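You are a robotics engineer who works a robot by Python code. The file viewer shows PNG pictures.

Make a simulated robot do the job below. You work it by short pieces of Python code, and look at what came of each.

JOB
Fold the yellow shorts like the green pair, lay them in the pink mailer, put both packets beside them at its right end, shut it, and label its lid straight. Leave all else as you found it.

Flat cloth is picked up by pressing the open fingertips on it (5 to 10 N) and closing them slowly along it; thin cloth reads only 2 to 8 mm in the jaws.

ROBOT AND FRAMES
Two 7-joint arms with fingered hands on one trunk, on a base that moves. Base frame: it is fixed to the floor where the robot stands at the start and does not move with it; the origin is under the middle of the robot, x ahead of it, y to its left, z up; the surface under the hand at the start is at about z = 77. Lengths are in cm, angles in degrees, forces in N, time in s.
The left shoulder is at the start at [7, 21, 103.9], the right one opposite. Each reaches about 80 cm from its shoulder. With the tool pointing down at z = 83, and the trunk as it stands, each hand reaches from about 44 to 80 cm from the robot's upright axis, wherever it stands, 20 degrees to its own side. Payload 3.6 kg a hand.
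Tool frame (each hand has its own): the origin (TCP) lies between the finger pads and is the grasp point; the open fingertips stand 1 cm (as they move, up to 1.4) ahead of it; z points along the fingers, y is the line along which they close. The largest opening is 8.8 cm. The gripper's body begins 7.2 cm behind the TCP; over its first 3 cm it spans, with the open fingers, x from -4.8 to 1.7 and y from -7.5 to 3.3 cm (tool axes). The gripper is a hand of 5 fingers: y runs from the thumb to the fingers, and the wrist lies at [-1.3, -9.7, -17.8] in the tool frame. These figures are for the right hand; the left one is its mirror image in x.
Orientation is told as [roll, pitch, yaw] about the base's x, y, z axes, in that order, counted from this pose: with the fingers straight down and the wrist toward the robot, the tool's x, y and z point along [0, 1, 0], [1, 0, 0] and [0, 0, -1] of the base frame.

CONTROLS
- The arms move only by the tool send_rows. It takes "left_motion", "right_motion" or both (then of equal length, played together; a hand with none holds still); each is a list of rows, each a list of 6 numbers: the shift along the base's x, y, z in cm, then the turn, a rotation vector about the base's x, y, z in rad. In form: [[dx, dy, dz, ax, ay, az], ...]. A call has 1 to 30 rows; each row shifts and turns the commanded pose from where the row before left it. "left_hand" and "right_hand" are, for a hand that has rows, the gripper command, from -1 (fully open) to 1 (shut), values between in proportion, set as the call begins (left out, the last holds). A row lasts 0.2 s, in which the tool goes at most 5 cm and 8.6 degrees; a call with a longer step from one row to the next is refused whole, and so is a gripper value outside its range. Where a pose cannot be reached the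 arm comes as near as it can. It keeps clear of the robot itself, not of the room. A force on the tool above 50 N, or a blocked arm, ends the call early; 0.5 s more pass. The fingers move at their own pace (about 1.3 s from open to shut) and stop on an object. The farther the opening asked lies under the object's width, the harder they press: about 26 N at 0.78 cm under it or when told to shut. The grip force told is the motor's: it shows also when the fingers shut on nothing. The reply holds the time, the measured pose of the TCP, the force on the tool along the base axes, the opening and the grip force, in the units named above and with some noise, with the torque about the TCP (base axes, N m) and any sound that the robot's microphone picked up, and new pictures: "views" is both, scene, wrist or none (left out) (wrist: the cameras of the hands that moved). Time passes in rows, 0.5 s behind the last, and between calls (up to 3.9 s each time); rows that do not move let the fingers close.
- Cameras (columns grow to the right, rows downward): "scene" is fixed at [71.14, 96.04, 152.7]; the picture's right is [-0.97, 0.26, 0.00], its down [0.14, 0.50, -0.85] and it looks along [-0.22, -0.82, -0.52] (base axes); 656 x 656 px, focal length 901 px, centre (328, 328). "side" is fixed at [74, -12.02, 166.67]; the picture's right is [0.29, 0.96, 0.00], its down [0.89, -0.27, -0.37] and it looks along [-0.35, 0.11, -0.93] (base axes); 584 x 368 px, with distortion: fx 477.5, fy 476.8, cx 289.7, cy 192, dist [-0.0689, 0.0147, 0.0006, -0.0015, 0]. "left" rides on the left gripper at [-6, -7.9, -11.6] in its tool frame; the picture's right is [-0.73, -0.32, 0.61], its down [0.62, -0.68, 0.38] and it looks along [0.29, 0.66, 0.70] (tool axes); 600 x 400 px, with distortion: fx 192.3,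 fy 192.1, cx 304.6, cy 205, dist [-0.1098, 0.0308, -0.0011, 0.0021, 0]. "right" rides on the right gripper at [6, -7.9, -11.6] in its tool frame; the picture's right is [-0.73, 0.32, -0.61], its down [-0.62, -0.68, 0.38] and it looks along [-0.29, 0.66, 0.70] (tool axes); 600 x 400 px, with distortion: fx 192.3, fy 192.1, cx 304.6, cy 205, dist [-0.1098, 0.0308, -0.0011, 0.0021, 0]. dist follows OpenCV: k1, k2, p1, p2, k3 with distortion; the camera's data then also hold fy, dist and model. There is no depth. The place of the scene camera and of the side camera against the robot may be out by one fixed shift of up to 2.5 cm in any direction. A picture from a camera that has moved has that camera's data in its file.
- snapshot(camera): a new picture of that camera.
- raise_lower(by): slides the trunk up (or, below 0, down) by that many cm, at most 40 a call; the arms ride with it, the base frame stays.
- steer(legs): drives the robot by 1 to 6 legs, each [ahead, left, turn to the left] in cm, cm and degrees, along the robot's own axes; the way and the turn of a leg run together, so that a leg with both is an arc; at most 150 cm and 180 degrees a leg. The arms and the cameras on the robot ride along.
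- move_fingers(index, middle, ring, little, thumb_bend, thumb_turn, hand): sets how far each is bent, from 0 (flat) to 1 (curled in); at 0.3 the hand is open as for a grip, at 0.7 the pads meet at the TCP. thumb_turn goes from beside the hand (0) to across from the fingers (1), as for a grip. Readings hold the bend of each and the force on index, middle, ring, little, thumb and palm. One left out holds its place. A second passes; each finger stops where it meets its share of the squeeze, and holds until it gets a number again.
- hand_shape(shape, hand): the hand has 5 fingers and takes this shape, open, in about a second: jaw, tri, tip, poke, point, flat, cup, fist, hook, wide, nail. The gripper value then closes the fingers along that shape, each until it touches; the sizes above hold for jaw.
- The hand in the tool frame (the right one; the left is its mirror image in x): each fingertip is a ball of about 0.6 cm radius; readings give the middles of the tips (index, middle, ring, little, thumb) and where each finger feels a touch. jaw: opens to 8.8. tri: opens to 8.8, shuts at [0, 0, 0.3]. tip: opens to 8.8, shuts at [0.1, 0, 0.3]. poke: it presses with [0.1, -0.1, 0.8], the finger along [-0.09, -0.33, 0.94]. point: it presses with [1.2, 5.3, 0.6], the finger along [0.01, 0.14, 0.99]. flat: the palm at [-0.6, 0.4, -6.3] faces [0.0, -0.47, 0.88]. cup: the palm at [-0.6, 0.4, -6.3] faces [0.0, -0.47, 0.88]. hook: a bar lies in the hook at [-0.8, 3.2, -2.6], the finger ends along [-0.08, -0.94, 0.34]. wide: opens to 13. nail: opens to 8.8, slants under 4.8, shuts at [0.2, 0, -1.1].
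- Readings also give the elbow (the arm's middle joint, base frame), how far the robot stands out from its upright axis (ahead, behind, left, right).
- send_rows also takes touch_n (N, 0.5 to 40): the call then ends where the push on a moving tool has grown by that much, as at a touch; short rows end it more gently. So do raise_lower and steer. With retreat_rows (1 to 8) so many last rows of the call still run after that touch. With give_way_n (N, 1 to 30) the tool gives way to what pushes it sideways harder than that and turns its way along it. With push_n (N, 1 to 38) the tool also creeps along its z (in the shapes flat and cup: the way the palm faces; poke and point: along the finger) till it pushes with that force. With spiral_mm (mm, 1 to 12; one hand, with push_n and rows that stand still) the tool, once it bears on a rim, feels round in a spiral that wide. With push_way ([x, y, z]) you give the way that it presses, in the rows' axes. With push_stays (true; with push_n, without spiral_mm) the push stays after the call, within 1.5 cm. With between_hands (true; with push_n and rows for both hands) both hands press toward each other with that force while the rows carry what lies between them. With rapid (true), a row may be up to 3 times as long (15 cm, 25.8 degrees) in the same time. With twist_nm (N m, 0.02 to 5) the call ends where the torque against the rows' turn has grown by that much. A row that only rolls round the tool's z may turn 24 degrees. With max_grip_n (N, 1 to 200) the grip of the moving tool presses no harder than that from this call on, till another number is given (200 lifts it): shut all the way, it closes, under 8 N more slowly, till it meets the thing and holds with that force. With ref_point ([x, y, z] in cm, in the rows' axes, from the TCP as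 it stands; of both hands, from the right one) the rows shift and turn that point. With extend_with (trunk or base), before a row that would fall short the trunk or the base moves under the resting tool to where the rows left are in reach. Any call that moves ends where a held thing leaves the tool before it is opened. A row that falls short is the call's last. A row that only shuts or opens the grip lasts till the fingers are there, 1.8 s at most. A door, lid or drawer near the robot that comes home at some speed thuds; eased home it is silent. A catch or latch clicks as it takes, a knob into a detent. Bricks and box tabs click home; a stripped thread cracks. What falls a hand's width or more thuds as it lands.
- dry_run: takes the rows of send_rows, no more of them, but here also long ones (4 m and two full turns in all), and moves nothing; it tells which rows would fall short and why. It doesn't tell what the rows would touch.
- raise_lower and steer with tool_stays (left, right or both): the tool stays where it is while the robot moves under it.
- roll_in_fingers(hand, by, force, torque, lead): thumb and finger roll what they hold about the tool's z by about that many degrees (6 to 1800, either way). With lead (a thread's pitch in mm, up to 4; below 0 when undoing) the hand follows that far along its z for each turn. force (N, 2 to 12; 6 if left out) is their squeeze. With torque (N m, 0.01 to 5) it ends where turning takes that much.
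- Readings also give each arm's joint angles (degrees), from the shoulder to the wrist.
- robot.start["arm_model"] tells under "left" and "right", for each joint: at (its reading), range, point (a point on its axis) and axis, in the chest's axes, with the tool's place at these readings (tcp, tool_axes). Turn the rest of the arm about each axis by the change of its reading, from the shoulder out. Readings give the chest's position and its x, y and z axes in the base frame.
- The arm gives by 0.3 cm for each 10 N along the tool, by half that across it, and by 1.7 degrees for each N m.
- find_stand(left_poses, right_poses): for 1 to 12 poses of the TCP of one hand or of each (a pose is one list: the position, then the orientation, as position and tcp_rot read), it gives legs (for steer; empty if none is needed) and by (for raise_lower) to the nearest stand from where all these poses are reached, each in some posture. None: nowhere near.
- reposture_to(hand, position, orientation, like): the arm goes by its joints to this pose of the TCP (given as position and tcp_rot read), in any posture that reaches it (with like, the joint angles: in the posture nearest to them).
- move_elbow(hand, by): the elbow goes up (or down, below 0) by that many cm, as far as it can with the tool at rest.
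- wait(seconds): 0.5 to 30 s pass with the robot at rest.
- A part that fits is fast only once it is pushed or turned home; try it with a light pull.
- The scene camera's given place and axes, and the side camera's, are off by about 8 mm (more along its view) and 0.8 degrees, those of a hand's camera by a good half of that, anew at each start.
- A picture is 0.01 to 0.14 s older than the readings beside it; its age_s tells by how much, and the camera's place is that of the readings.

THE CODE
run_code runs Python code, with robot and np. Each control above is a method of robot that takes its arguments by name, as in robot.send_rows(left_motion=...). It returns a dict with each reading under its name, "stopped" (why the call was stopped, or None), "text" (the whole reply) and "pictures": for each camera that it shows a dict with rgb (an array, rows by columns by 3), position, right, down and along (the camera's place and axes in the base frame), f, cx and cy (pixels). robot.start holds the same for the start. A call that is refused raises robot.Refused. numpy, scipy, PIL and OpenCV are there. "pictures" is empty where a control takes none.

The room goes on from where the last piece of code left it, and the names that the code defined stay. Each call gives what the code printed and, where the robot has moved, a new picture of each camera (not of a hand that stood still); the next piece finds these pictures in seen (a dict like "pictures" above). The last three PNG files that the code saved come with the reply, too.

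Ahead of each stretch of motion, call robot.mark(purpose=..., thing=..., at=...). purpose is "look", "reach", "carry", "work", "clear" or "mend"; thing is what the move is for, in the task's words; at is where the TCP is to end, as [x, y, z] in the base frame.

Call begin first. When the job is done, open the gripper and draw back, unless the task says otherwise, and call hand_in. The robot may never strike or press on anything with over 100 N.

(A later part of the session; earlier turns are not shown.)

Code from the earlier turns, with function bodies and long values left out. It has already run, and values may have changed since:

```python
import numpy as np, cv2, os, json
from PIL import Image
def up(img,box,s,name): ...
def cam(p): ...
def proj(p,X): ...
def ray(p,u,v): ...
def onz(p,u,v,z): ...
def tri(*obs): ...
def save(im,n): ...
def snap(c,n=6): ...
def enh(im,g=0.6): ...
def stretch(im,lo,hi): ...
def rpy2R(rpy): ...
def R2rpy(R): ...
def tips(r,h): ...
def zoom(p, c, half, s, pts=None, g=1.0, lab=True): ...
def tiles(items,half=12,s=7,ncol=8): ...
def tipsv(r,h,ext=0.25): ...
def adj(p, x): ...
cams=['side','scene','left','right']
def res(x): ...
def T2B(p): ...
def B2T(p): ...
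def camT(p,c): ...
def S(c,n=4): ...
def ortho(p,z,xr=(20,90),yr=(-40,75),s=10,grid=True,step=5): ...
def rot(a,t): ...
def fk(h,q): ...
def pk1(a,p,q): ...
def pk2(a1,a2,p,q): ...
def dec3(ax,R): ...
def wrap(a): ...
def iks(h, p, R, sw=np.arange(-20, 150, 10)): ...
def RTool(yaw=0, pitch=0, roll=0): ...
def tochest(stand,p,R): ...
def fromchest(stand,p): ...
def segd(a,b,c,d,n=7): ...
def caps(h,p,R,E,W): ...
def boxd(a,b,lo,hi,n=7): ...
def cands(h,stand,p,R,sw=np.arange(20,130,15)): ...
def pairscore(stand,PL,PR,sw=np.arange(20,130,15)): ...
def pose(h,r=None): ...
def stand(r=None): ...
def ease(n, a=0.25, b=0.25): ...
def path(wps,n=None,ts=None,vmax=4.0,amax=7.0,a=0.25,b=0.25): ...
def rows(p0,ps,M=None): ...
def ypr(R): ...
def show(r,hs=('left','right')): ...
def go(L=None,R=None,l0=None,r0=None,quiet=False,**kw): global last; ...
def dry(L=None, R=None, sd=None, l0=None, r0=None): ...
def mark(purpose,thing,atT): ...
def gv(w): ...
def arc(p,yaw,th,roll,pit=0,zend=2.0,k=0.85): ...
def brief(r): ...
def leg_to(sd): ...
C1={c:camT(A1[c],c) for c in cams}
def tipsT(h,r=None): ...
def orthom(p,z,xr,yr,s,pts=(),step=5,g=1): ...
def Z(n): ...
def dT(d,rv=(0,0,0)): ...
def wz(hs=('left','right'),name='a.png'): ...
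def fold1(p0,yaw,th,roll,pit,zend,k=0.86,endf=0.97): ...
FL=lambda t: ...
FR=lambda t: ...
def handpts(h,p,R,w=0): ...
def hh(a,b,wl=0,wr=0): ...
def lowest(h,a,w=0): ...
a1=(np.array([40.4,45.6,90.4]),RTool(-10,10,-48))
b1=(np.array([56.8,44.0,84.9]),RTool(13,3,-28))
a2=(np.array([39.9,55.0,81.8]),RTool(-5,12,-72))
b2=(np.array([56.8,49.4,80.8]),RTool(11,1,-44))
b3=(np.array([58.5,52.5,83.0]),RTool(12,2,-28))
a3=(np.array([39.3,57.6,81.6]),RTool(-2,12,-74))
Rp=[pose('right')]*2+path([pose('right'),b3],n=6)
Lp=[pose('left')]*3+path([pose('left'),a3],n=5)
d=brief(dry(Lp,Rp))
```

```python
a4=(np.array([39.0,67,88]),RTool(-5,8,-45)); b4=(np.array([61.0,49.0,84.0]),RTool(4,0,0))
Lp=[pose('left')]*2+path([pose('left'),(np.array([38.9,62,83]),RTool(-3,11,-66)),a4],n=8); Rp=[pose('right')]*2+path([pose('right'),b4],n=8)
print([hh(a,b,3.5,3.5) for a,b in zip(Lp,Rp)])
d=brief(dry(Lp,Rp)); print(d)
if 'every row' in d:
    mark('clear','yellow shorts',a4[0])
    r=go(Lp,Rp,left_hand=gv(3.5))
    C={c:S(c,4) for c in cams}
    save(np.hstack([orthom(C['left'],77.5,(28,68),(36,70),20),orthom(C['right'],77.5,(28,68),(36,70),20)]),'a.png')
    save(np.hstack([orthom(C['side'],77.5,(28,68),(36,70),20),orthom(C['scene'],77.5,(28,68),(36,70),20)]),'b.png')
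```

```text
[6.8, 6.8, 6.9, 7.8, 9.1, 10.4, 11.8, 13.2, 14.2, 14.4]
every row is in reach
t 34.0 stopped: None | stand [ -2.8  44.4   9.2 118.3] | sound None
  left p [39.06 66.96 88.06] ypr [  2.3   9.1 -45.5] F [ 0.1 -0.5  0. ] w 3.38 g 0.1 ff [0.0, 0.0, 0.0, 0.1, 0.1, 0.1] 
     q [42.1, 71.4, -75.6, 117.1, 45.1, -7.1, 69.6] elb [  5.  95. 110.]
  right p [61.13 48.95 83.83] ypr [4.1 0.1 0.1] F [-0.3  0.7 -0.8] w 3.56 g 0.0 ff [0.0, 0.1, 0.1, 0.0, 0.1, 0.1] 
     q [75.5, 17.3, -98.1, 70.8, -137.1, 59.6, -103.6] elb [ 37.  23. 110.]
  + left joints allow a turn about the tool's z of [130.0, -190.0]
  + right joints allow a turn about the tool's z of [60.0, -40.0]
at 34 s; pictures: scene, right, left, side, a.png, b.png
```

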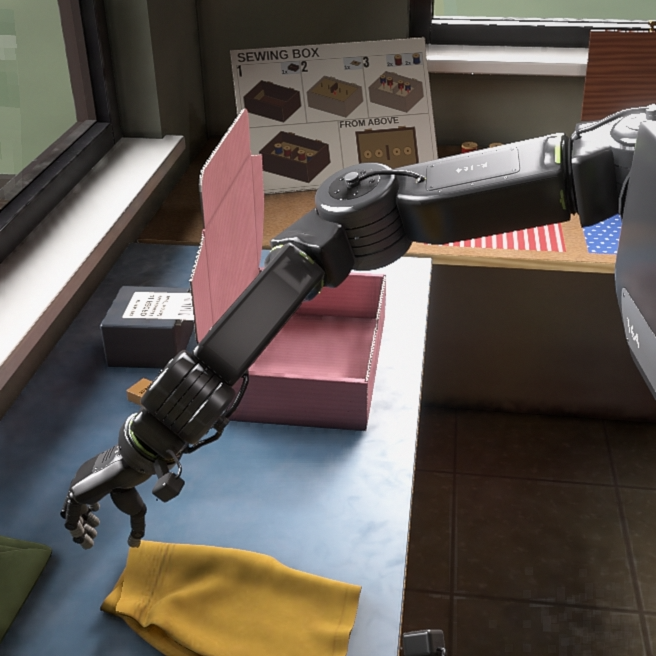

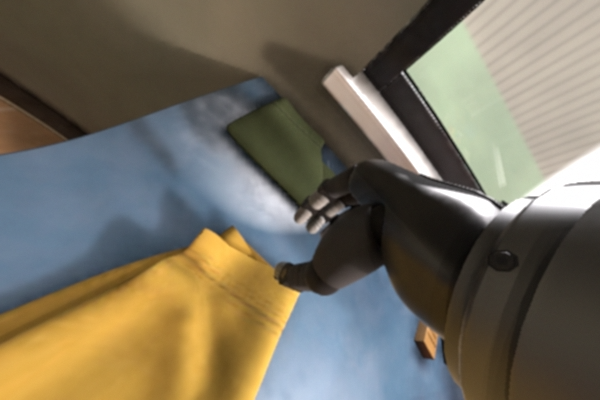

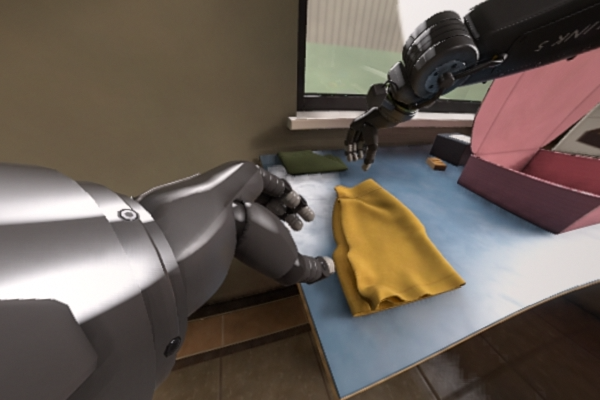

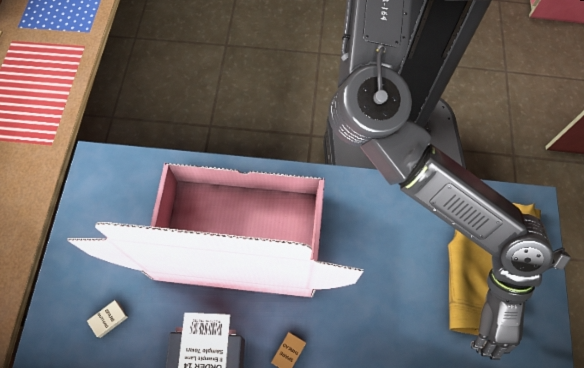

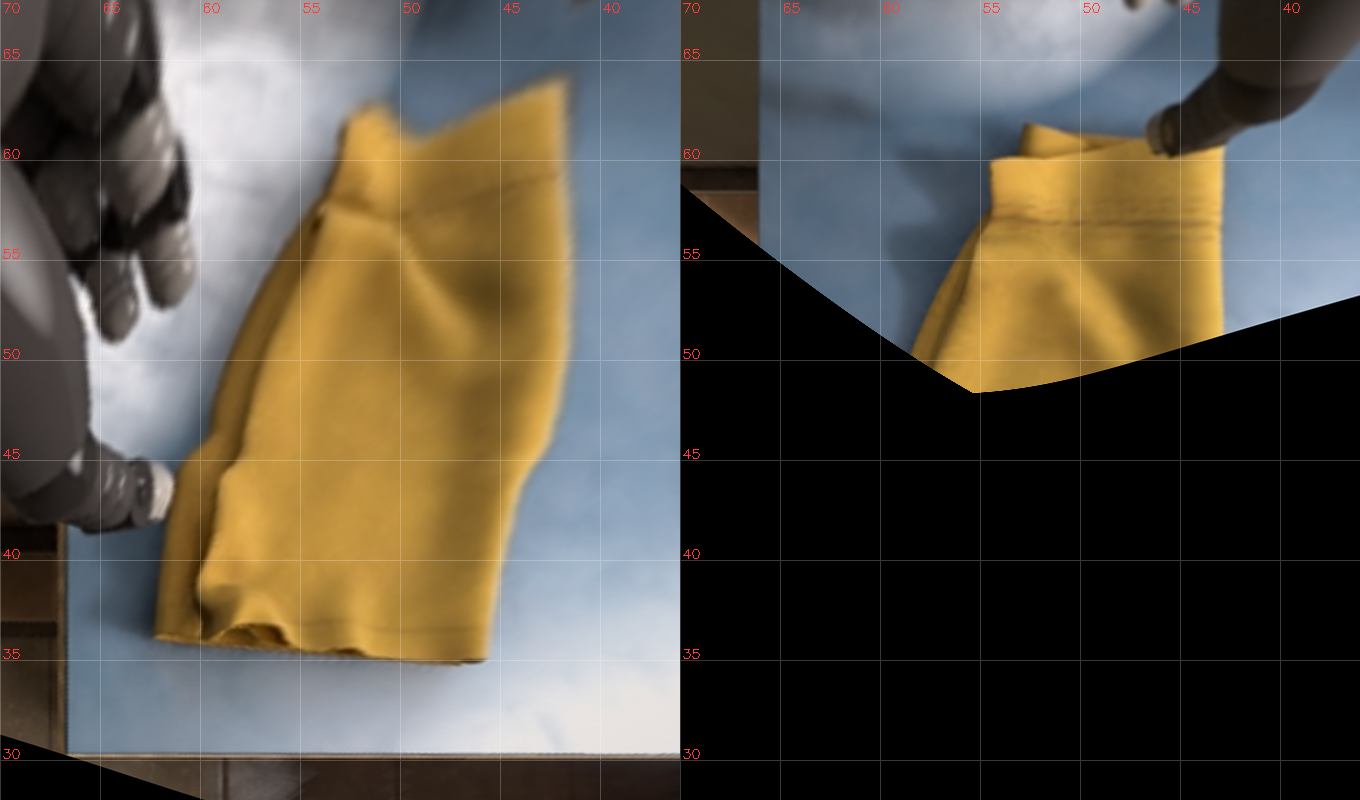

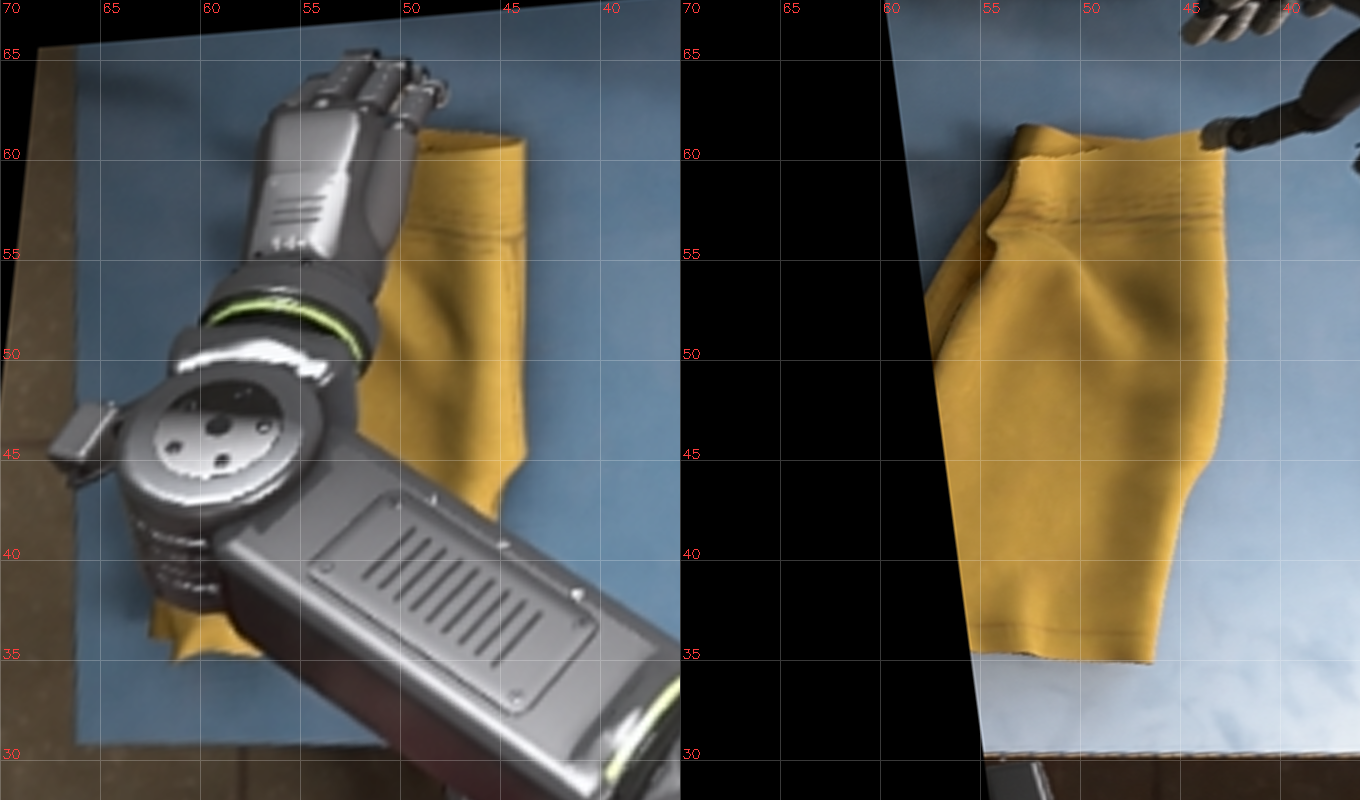

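```python
fs=sorted(os.listdir('pics')); print(len(fs),fs[:40])
print(open('now.json').read()[:600])
```

```text
570 ['000_left.json', '000_left.png', '000_right.json', '000_right.png', '000_scene.json', '000_scene.png', '000_side.json', '000_side.png', '001_left.json', '001_left.png', '001_right.json', '001_right.png', '001_scene.json', '001_scene.png', '001_side.json', '001_side.png', '002_scene.json', '002_scene.png', '003_scene.json', '003_scene.png', '004_scene.json', '004_scene.png', '005_scene.json', '005_scene.png', '006_scene.json', '006_scene.png', '007_scene.json', '007_scene.png', '008_scene.json', '008_scene.png', '009_scene.json', '009_scene.png', '010_side.json', '010_side.png', '011_side.json', '011_side.png', '012_side.json', '012_side.png', '013_side.json', '013_side.png']
{"scene": "pics/278_scene", "right": "pics/278_right", "left": "pics/278_left", "side": "pics/278_side"}
at 34 s; pictures: none, as the robot has not moved
```

```python
def load(n):
    j=json.load(open('pics/'+n+'.json')); j={k:(np.array(v) if isinstance(v,list) else v) for k,v in j.items()}; j['rgb']=np.array(Image.open('pics/'+n+'.png').convert('RGB')); return camT(j,n.split('_')[1])
seenp={}
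for f in fs:
    if f.endswith('right.json'):
        p=load(f[:-5]); k=tuple(np.round(p['position']/2).astype(int)); seenp.setdefault(k,[]).append(f[:-5])
for k,v in seenp.items(): print(np.array(k)*2,len(v),v[0])
def avg(v):
    ps=[load(n) for n in v]; q=dict(ps[-1]); q['rgb']=np.mean([p['rgb'] for p in ps],0).astype(np.uint8); return q
V=[avg(v[-4:]) for v in seenp.values()]
GV=V
ims=[stretch(zoom(p,proj(p,[78,52,77.5])[0],(60,60),4),0,150) for p in V]
while len(ims)%3: ims.append(ims[0]*0)
save(np.vstack([np.hstack(ims[i:i+3]) for i in range(0,min(len(ims),9),3)]),'a.png')
```

```text
[ 36  14 110] 12 000_right
[ 36  50 124] 10 059_right
[48 36 92] 5 097_right
[48 36 90] 9 115_right
[48 60 88] 10 148_right
[48 58 90] 5 198_right
[48 52 94] 5 217_right
[48 60 86] 5 236_right
[50 60 92] 5 255_right
[54 54 96] 5 274_right
at 34 s; pictures: a.png
```

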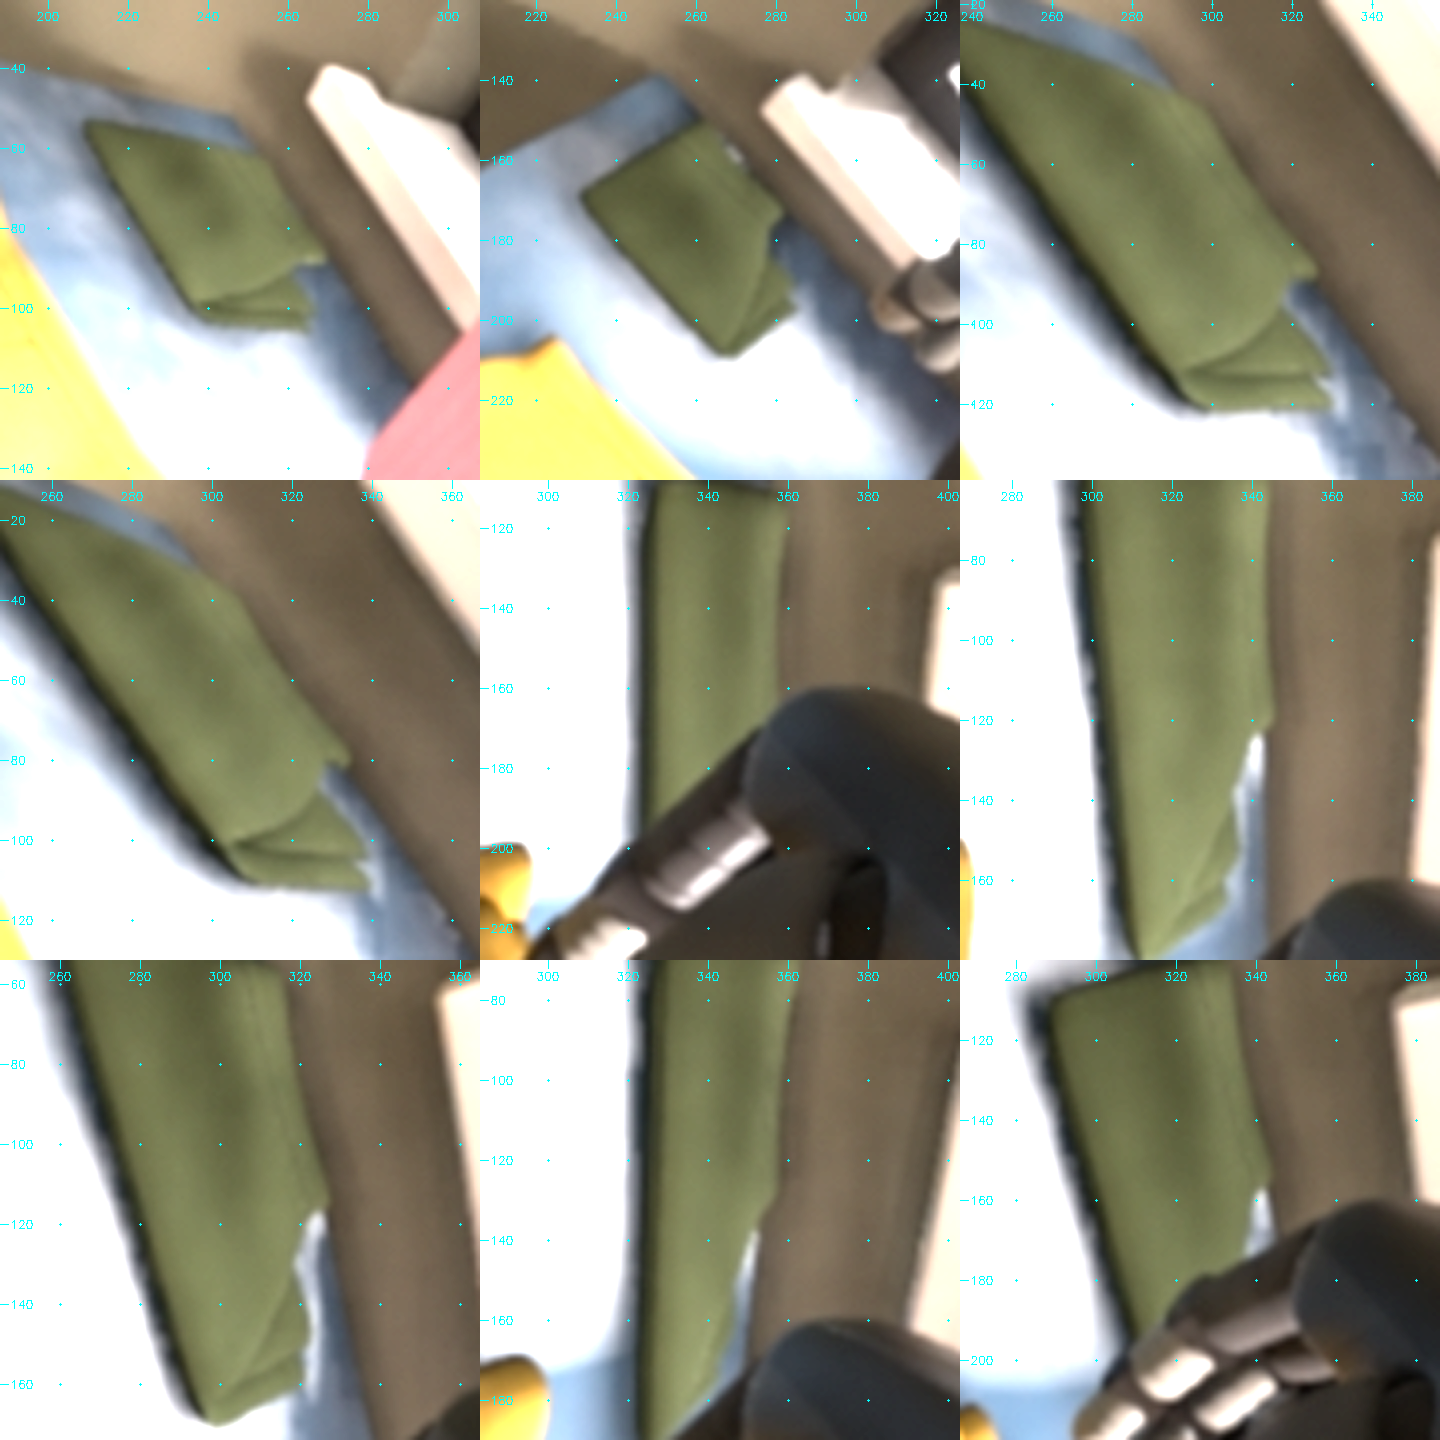

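```python
gg={'waistR':[(GV[0],269,87.5),(GV[1],281.8,173.1),(GV[2],326,88),(GV[3],334.3,81),(GV[6],327,114),(GV[5],345.5,120),(C1['left'],420.9,58.9)],
'hemUp':[(GV[0],266,100.5),(GV[1],284.3,191.9),(GV[2],329.5,112),(GV[3],338,104),(GV[6],322.5,147),(C1['left'],450.9,49.5)],
'hemLow':[(GV[0],265,105.3),(GV[1],285,197.3),(GV[2],330,120.5),(GV[3],338.7,111.8),(GV[6],321,160),(C1['left'],462.1,46.9)],
'nearR':[(GV[0],237,102),(GV[1],268,209),(GV[2],294,117),(GV[3],304,106),(GV[6],299,170),(C1['left'],482.8,59.8)]}
for k,o in gg.items():
    X,e=tri(*o); print(k,X.round(1),e)
```

```text
waistR [85.5 50.5 77.8] [0.3, 0.2, 0.18, 0.28, 0.44, 0.36, 0.23]
hemUp [80.5 45.3 77.6] [0.23, 0.29, 0.21, 0.18, 0.41, 0.12]
hemLow [78.9 43.7 77.5] [0.12, 0.06, 0.16, 0.09, 0.23, 0.25]
nearR [70.3 45.2 77.7] [0.36, 0.18, 0.08, 0.24, 0.5, 0.19]
at 34 s; pictures: none, as the robot has not moved
```

```python
def fold2(p0,th,pit=55,uend=34.5,zend=80.3,k=0.86,yaw0=0,yaw1=10,uh=45.3):
    f=th/180; c=np.cos(np.radians(th)); r0=p0[0]-uh; r1=uh-uend
    u=uh+c*(r0*(1-f)+r1*f); z=p0[2]*(1-f)+zend*f+(k*r0-((p0[2]+zend)/2-77.2))*np.sin(np.radians(th))
    return (np.array([u,p0[1]+0.055*(p0[0]-u),z]),RTool(yaw0+(yaw1-yaw0)*f,pit*f,0))
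w0=np.array([59.7,49.3,78.3]); w1=w0+[-1.2,0,0]
for pit,y1 in [(40,0),(55,0),(55,10),(55,20),(70,10),(70,20)]:
    Rp=[(w0,RTool(0))]+[fold2(w1,t,pit,yaw1=y1) for t in range(0,181,15)]
    print(pit,y1,brief(dry(None,Rp)),lowest('right',Rp[-1]),hh(pose('left'),Rp[-1],3.5,0))
```

```text
40 0 right hand would fall short: row 10, 11, 12, 13, 14 (row 10: joint 3, 6 at its end (1 is at the shoulder); short by 2.0 cm and 3.0 degrees; another posture of the arm reaches the last pose; with extend_with the robot looks for a place from which the rows are in reach) 78.9 14.1
55 0 right hand would fall short: row 8, 9, 10, 11, 12, 13, 14 (row 8: joint 3, 6 at its end (1 is at the shoulder); short by 0.7 cm and 1.0 degrees; another posture of the arm reaches the last pose; with extend_with the robot looks for a place from which the rows are in reach) 77.8 14.4
55 10 right hand would fall short: row 8, 9, 10, 11, 12, 13, 14 (row 8: joint 3, 6 at its end (1 is at the shoulder); short by 0.6 cm and 1.0 degrees; another posture of the arm reaches the last pose; with extend_with the robot looks for a place from which the rows are in reach) 77.8 14.6
55 20 right hand would fall short: row 9, 10, 11, 12, 13, 14 (row 9: joint 3, 6 at its end (1 is at the shoulder); short by 3.4 cm and 5.0 degrees; another posture of the arm reaches the last pose; with extend_with the robot looks for a place from which the rows are in reach) 77.8 14.8
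70 10 right hand would fall short: row 8, 9, 10, 11, 12, 13, 14 (row 8: joint 3, 6 at its end (1 is at the shoulder); short by 3.2 cm and 6.0 degrees; another posture of the arm reaches the last pose; with extend_with the robot looks for a place from which the rows are in reach) 72.5 15.0
70 20 right hand would fall short: row 8, 9, 10, 11, 12, 13, 14 (row 8: joint 3, 6 at its end (1 is at the shoulder); short by 3.0 cm and 6.0 degrees; another posture of the arm reaches the last pose; with extend_with the robot looks for a place from which the rows are in reach) 72.5 15.1
at 34 s; pictures: scene, side
```

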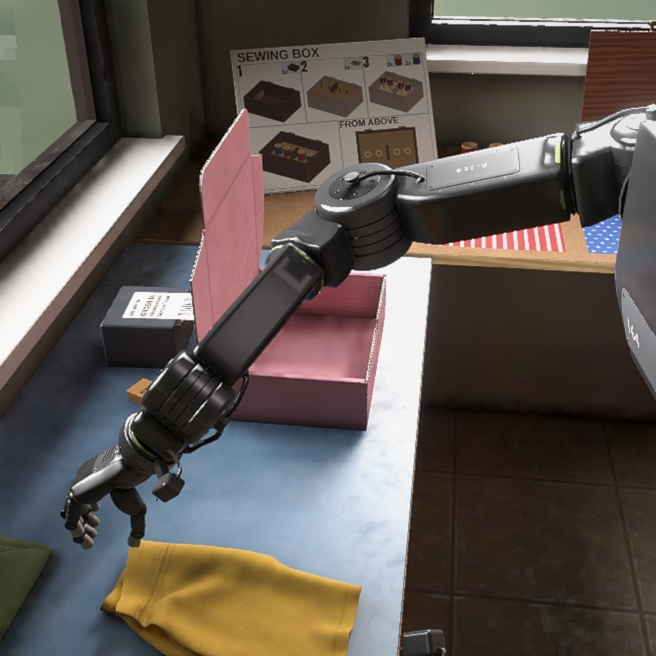

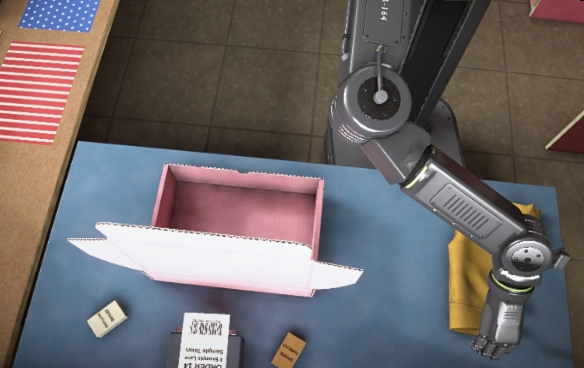

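```python
w0=np.array([59.7,48.9,78.3]); w1=w0+[-1.2,0,0]
rpark=(np.array([50,27,90.]),RTool(10))
for pit,y0,y1 in [(40,0,0),(55,0,0),(55,-4,-10),(55,-4,-20),(45,-4,-4)]:
    Lp=[(w0+[0,0,4],RTool(y0)),(w0,RTool(y0))]+[fold2(w1,t,pit,yaw0=y0,yaw1=y1) for t in range(0,181,15)]
    print(pit,y0,y1,brief(dry(Lp,[rpark]*len(Lp))),lowest('left',Lp[-1]),min(hh(a,rpark,3.5,3.5) for a in Lp))
for pit,y1 in [(20,0),(25,15),(30,25)]:
    Rp=[(w0,RTool(0))]+[fold2(w1,t,pit,yaw1=y1) for t in range(0,181,15)]
    print('R',pit,y1,brief(dry(None,Rp)))
```

```text
40 0 0 every row is in reach 78.9 7.8
55 0 0 every row is in reach 77.8 8.3
55 -4 -10 every row is in reach 77.8 9.5
55 -4 -20 every row is in reach 77.8 10.0
45 -4 -4 every row is in reach 78.9 8.7
R 20 0 right hand would fall short: row 13, 14 (row 13: the arm would meet the robot's body; short by 1.7 cm and 1.0 degrees; another posture of the arm reaches the last pose; with extend_with the robot looks for a place from which the rows are in reach)
R 25 15 right hand would fall short: row 12, 13, 14 (row 12: joint 3, 6 at its end (1 is at the shoulder); short by 2.4 cm and 3.0 degrees; another posture of the arm reaches the last pose; with extend_with the robot looks for a place from which the rows are in reach)
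R 30 25 right hand would fall short: row 11, 12, 13, 14 (row 11: joint 3, 6 at its end (1 is at the shoulder); short by 1.8 cm and 3.0 degrees; another posture of the arm reaches the last pose; with extend_with the robot looks for a place from which the rows are in reach)
at 34 s; pictures: scene, side
```

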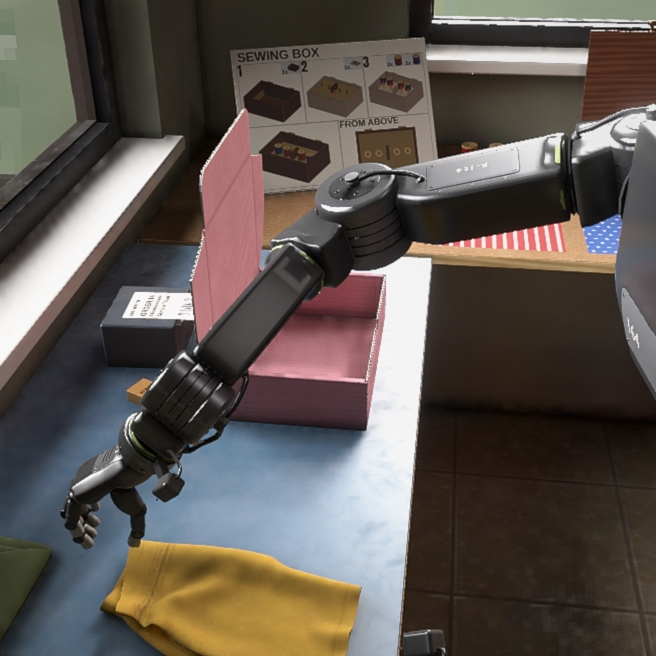

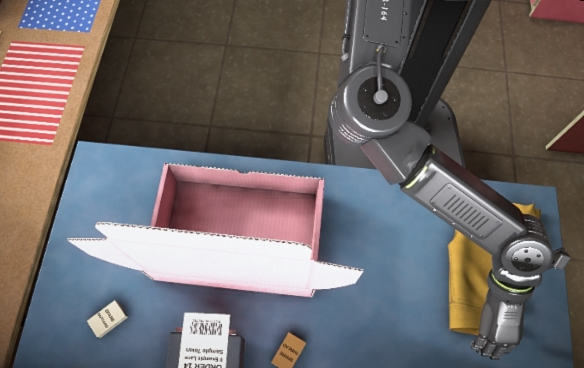

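```python
rpark=(np.array([47,29,88.]),RTool(12))
w0=np.array([59.5,48.9,78.3])
Lp=path([pose('left'),(np.array([50,60,87.5]),RTool(-4,4,-20)),(w0+[-1,1.5,5.5],RTool(-3,0,-2)),(w0+[0,0,2.2],RTool(-3))],n=14,a=0.45)
Rp=path([pose('right'),(np.array([55,39,87.]),RTool(9)),rpark],n=10); Rp+=[Rp[-1]]*4
print([hh(a,b,4,3.5) for a,b in zip(Lp,Rp)])
d=brief(dry(Lp,Rp)); print(d)
if 'every row' in d:
    mark('reach','yellow shorts',w0)
    r=go(Lp,Rp,left_hand=gv(4.0))
    C={c:S(c,4) for c in cams}
    save(np.hstack([orthom(C['left'],77.5,(44,68),(38,62),30,tipsT('left')),orthom(C['right'],77.5,(44,68),(38,62),30,tipsT('left'))]),'a.png')
    save(np.hstack([orthom(C['side'],77.5,(28,68),(36,70),20),orthom(C['scene'],77.5,(28,68),(36,70),20)]),'b.png')
```

```text
[14.5, 15.1, 16.4, 17.9, 19.5, 18.1, 16.8, 16.2, 15.2, 13.9, 12.5, 10.8, 9.8, 9.4]
every row is in reach
t 38.2 stopped: None | stand [ -2.7  43.9   9.2 118.3] | sound None
  left p [59.17 49.13 80.6 ] ypr [-3.4 -0.3  0.3] F [0.4 0.1 0.3] w 3.9 g 0.2 ff [0.0, 0.1, 0.0, 0.0, 0.0, 0.1] 
     q [64.1, 4.2, -84.8, 59.2, 35.5, -55.2, 55.6] elb [ 28.  70. 105.]
  right p [47.23 28.77 88.48] ypr [11.9 -0.1 -0.2] F [0.3 0.1 0. ] w 3.56 g 0.0 ff [0.0, 0.0, 0.1, 0.0, 0.0, 0.0] 
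     q [78.5, 66.2, -101.5, 125.2, -143.7, 59.8, -106.5] elb [ 26.   0. 115.]
  + left joints allow a turn about the tool's z of [60.0, -50.0]
  + right joints allow a turn about the tool's z of [130.0, -40.0]
at 38 s; pictures: scene, right, left, side, a.png, b.png
```

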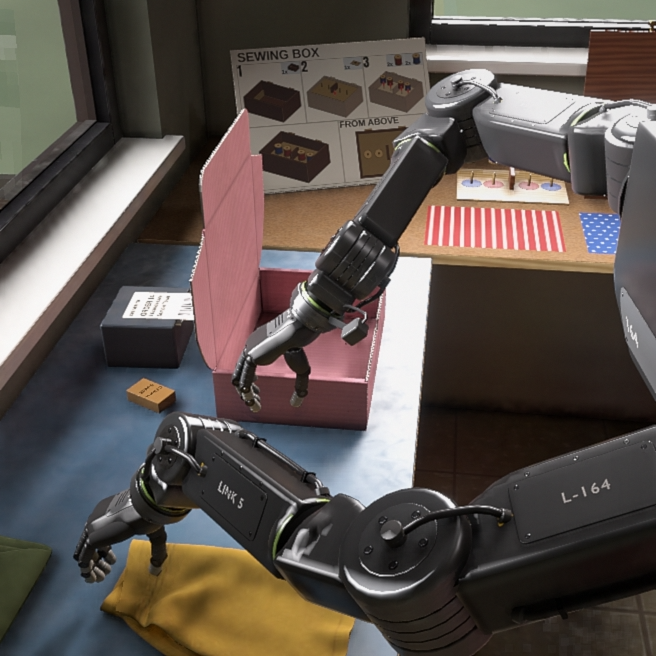

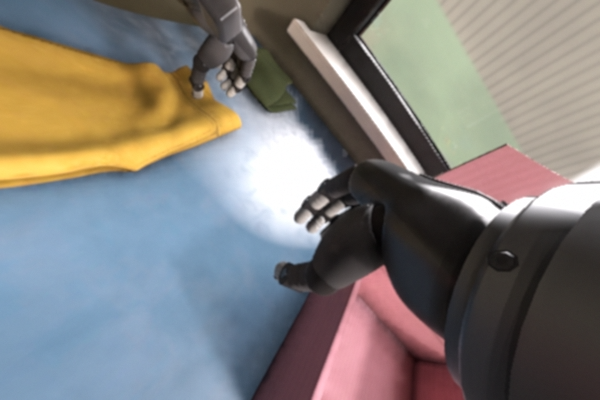

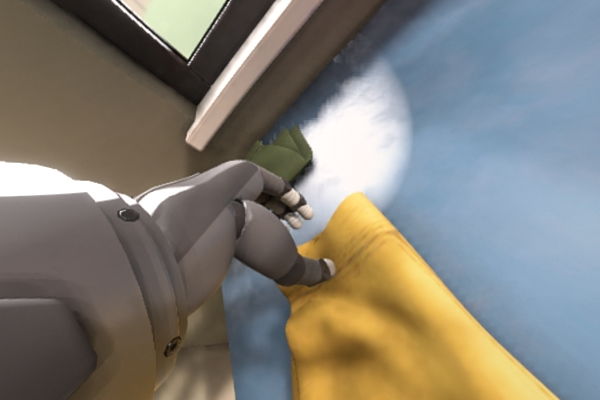

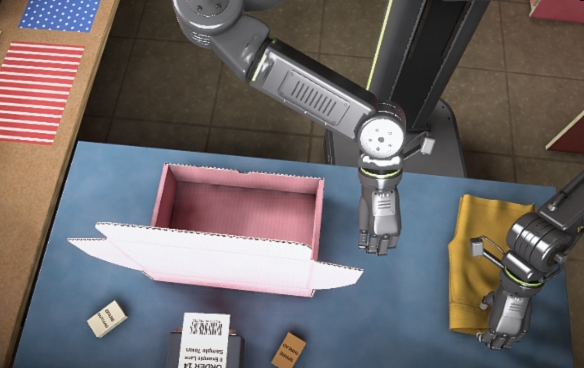

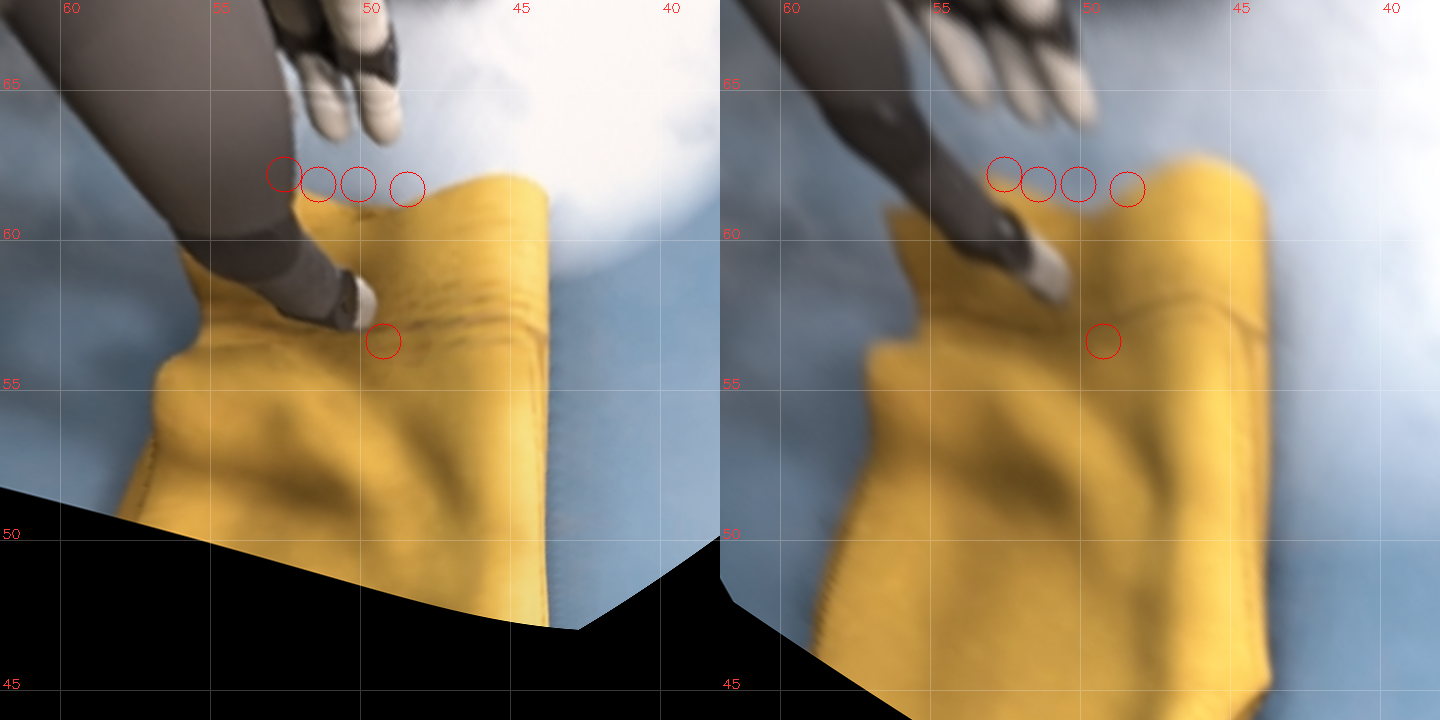

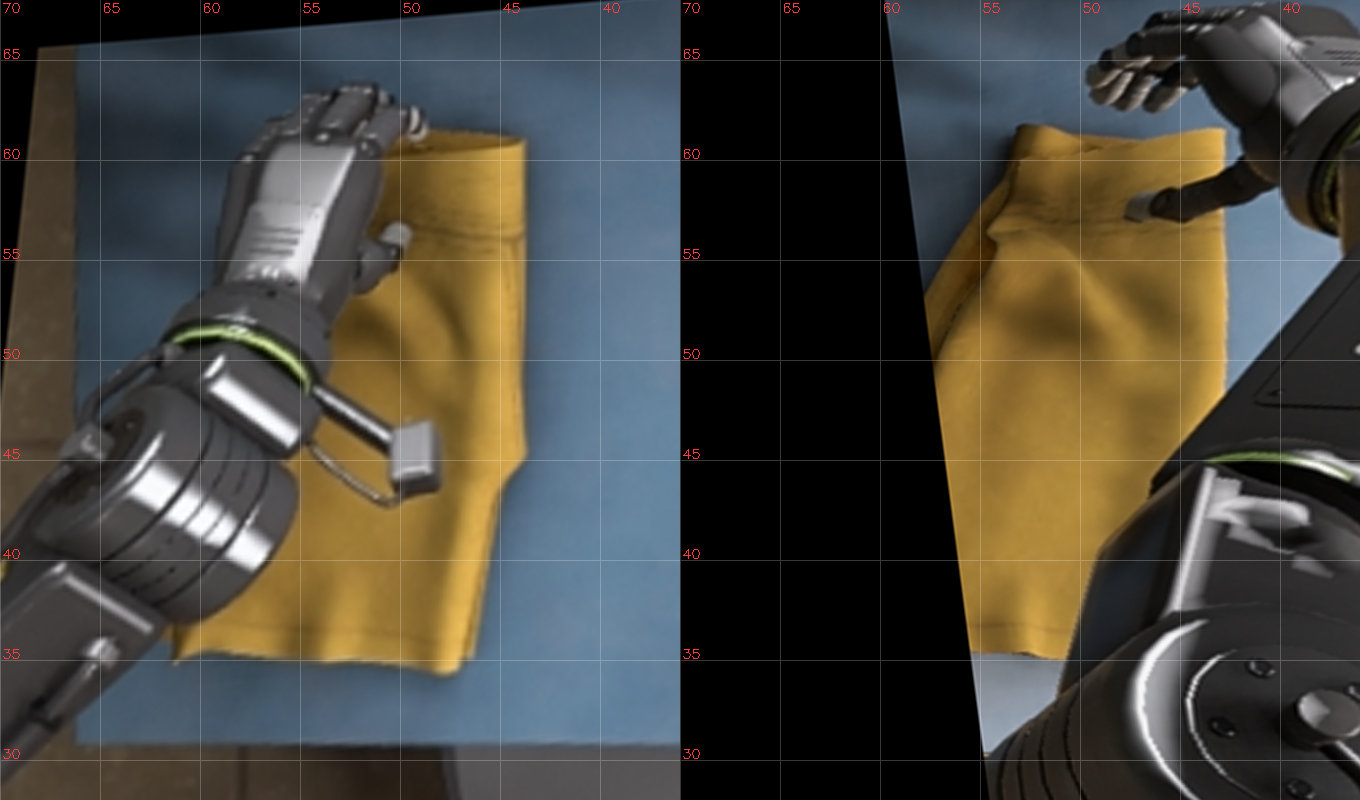

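```python
mark('reach','yellow shorts',[59.4,49.1,78.1])
last=robot.send_rows(left_motion=[dT([0.15,0,-0.6]),dT([0.1,0,-0.6]),dT([0,0,-0.3])]+Z(4),push_n=7)
show(last,['left'])
if B2T(last['left_contact_force'])[2]>3:
    mark('work','yellow shorts',[58.2,49.1,78.2])
    last=robot.send_rows(left_motion=[dT([-0.25,0.01,0])]*5+Z(3),push_n=7,left_hand=1,max_grip_n=7)
    show(last,['left']); print(last['left_fingertips'])
C={c:S(c,4) for c in cams}
save(np.hstack([zoom(C['left'],(320,240),(70,70),5),zoom(C['right'],(210,100),(50,50),7)]),'a.png')
save(np.hstack([zoom(C['scene'],(150,590),(70,60),6),zoom(C['side'],(485,315),(50,40),9)]),'b.png')
```

```text
t 39.8 stopped: None | stand [ -2.8  44.    9.2 118.4] | sound None
  left p [59.48 49.04 78.26] ypr [-3.4 -0.5  0.3] F [-0.2  0.6  6.6] w 3.96 g 0.2 ff [0.0, 0.0, 0.1, 0.0, 0.1, 0.1] 
     q [62.1, 1.5, -84.9, 52.6, 35.1, -51.1, 53.8] elb [ 28.  68. 104.]
  + left_mean force [-0.21, -0.49, 4.56]
  + right_mean force [-0.17, -0.38, -0.16]
  + left joints allow a turn about the tool's z of [30.0, -40.0]
t 42.1 stopped: None | stand [ -2.8  44.    9.2 118.4] | sound None
  left p [58.31 49.17 78.36] ypr [-3.4 -0.2  0.3] F [1.2 0.7 8.3] w 0.04 g 6.6 ff [0.0, 0.0, 0.1, 0.1, 0.0, 0.1] 
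     q [61.4, 4.2, -85.1, 58.5, 32.8, -53.4, 56.7] elb [ 27.  70. 104.]
  + left_mean force [0.9, -0.23, 7.98]
  + right_mean force [-0.23, 0.24, 0.24]
  + left joints allow a turn about the tool's z of [60.0, -50.0]
[[-0.54, 0.16, 0.27], [1.0, 0.28, 0.36], [2.44, 0.06, -0.09], [3.57, -0.03, -0.93], [-0.02, -1.16, 0.33]]
at 42 s; pictures: scene, left, side, a.png, b.png
```

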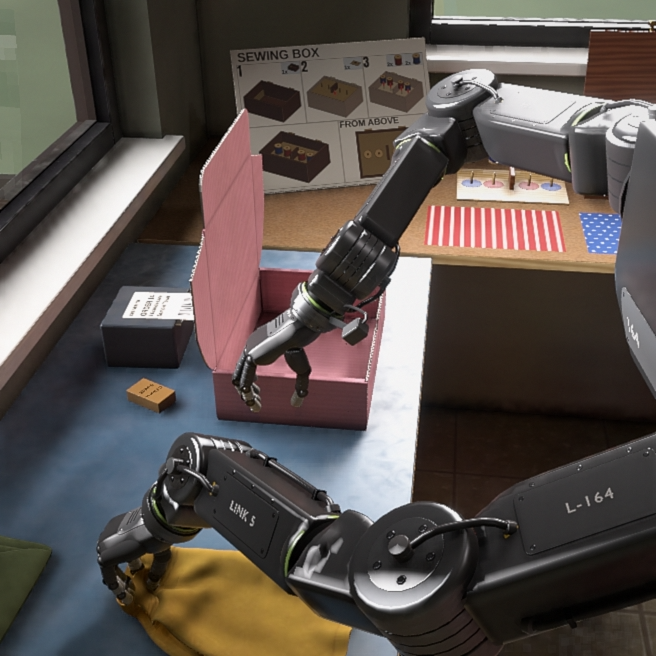

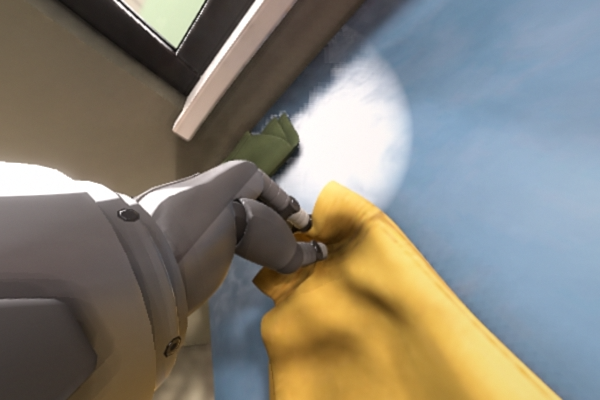

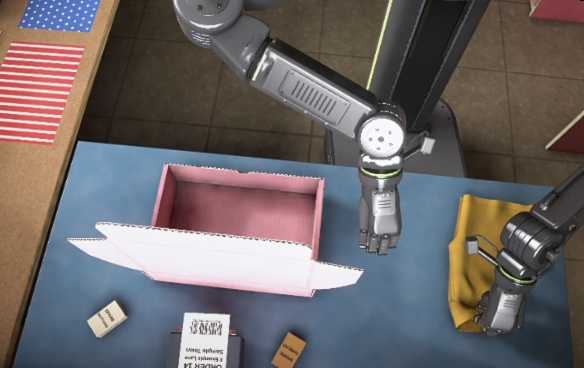

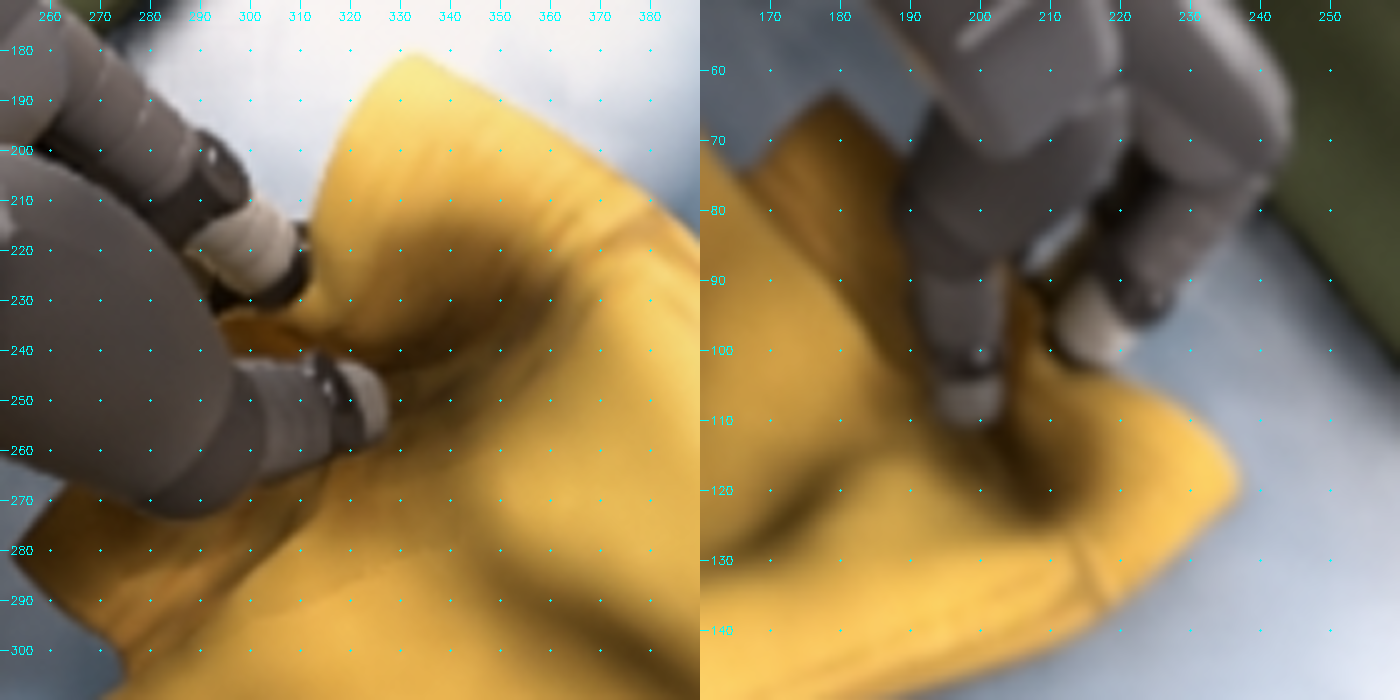

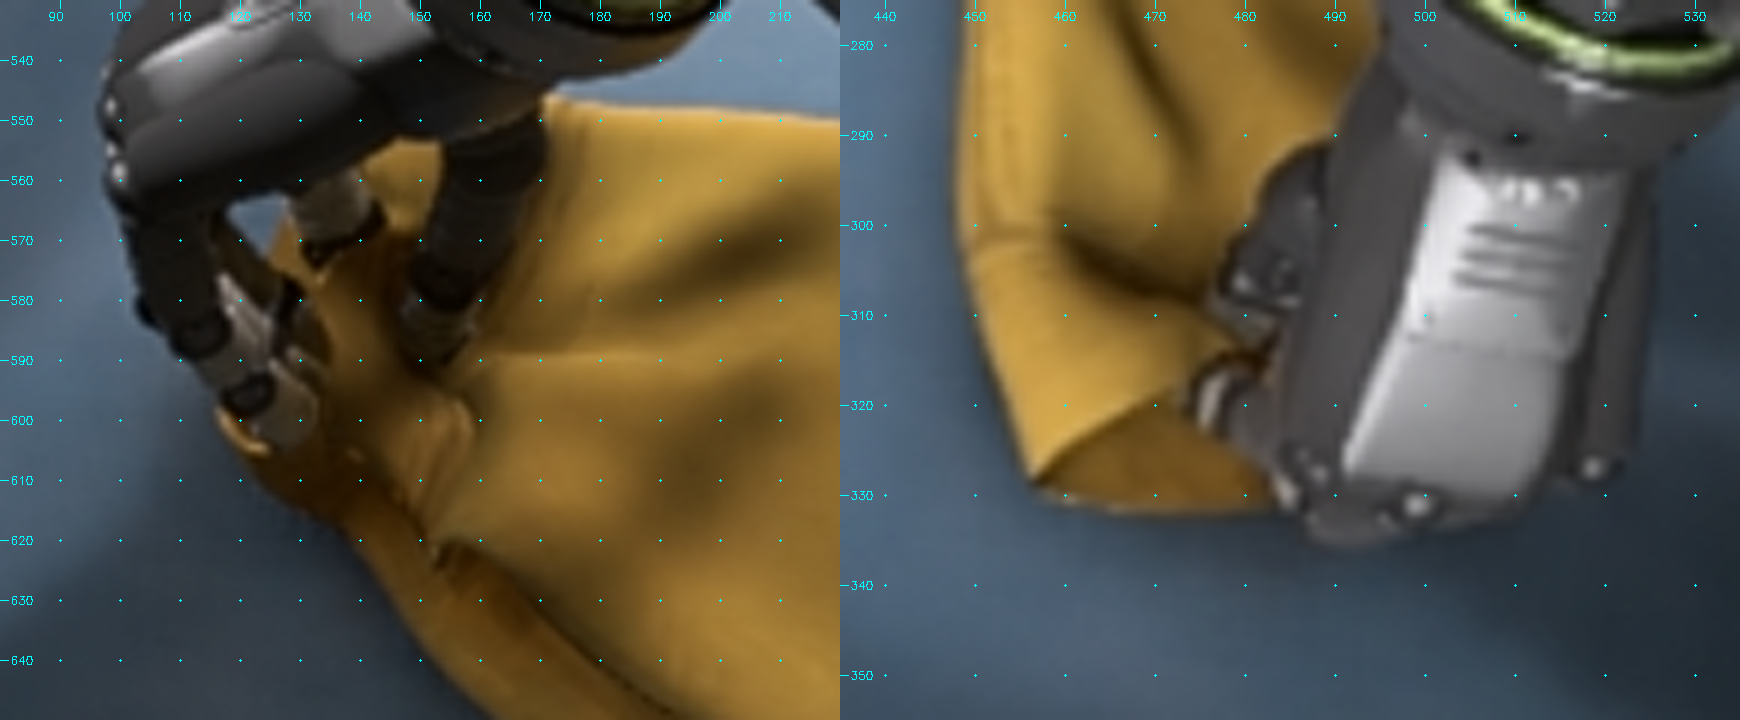

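```python
p0=pose('left')[0].copy()
F2=lambda t: fold2(p0,t,52,yaw0=-3,yaw1=-3)
Lp=[F2(t) for t in 24*ease(5,.4,.4)]
mark('work','yellow shorts',F2(180)[0])
r=go(Lp,None,max_grip_n=15)
C={c:S(c,4) for c in cams}
save(np.hstack([zoom(C['left'],(320,240),(70,70),5),zoom(C['right'],(210,100),(50,50),7,g=.8)]),'a.png')
save(np.hstack([zoom(C['scene'],(150,590),(70,60),6,g=.8),zoom(C['side'],(485,315),(50,40),9,g=.8)]),'b.png')
```

```text
t 43.7 stopped: None | stand [ -2.8  44.1   9.2 118.4] | sound None
  left p [56.8  49.31 82.05] ypr [-2.9  6.9  0.1] F [ 0.7 -0.4  0.2] w 0.04 g 15.4 ff [0.0, 0.1, 0.0, 0.1, 0.0, 0.0] 
     q [60.9, 11.4, -84.4, 76.1, 22.3, -59.6, 66.6] elb [ 26.  74. 104.]
  + left joints allow a turn about the tool's z of [40.0, -70.0]
at 44 s; pictures: scene, left, side, a.png, b.png
```

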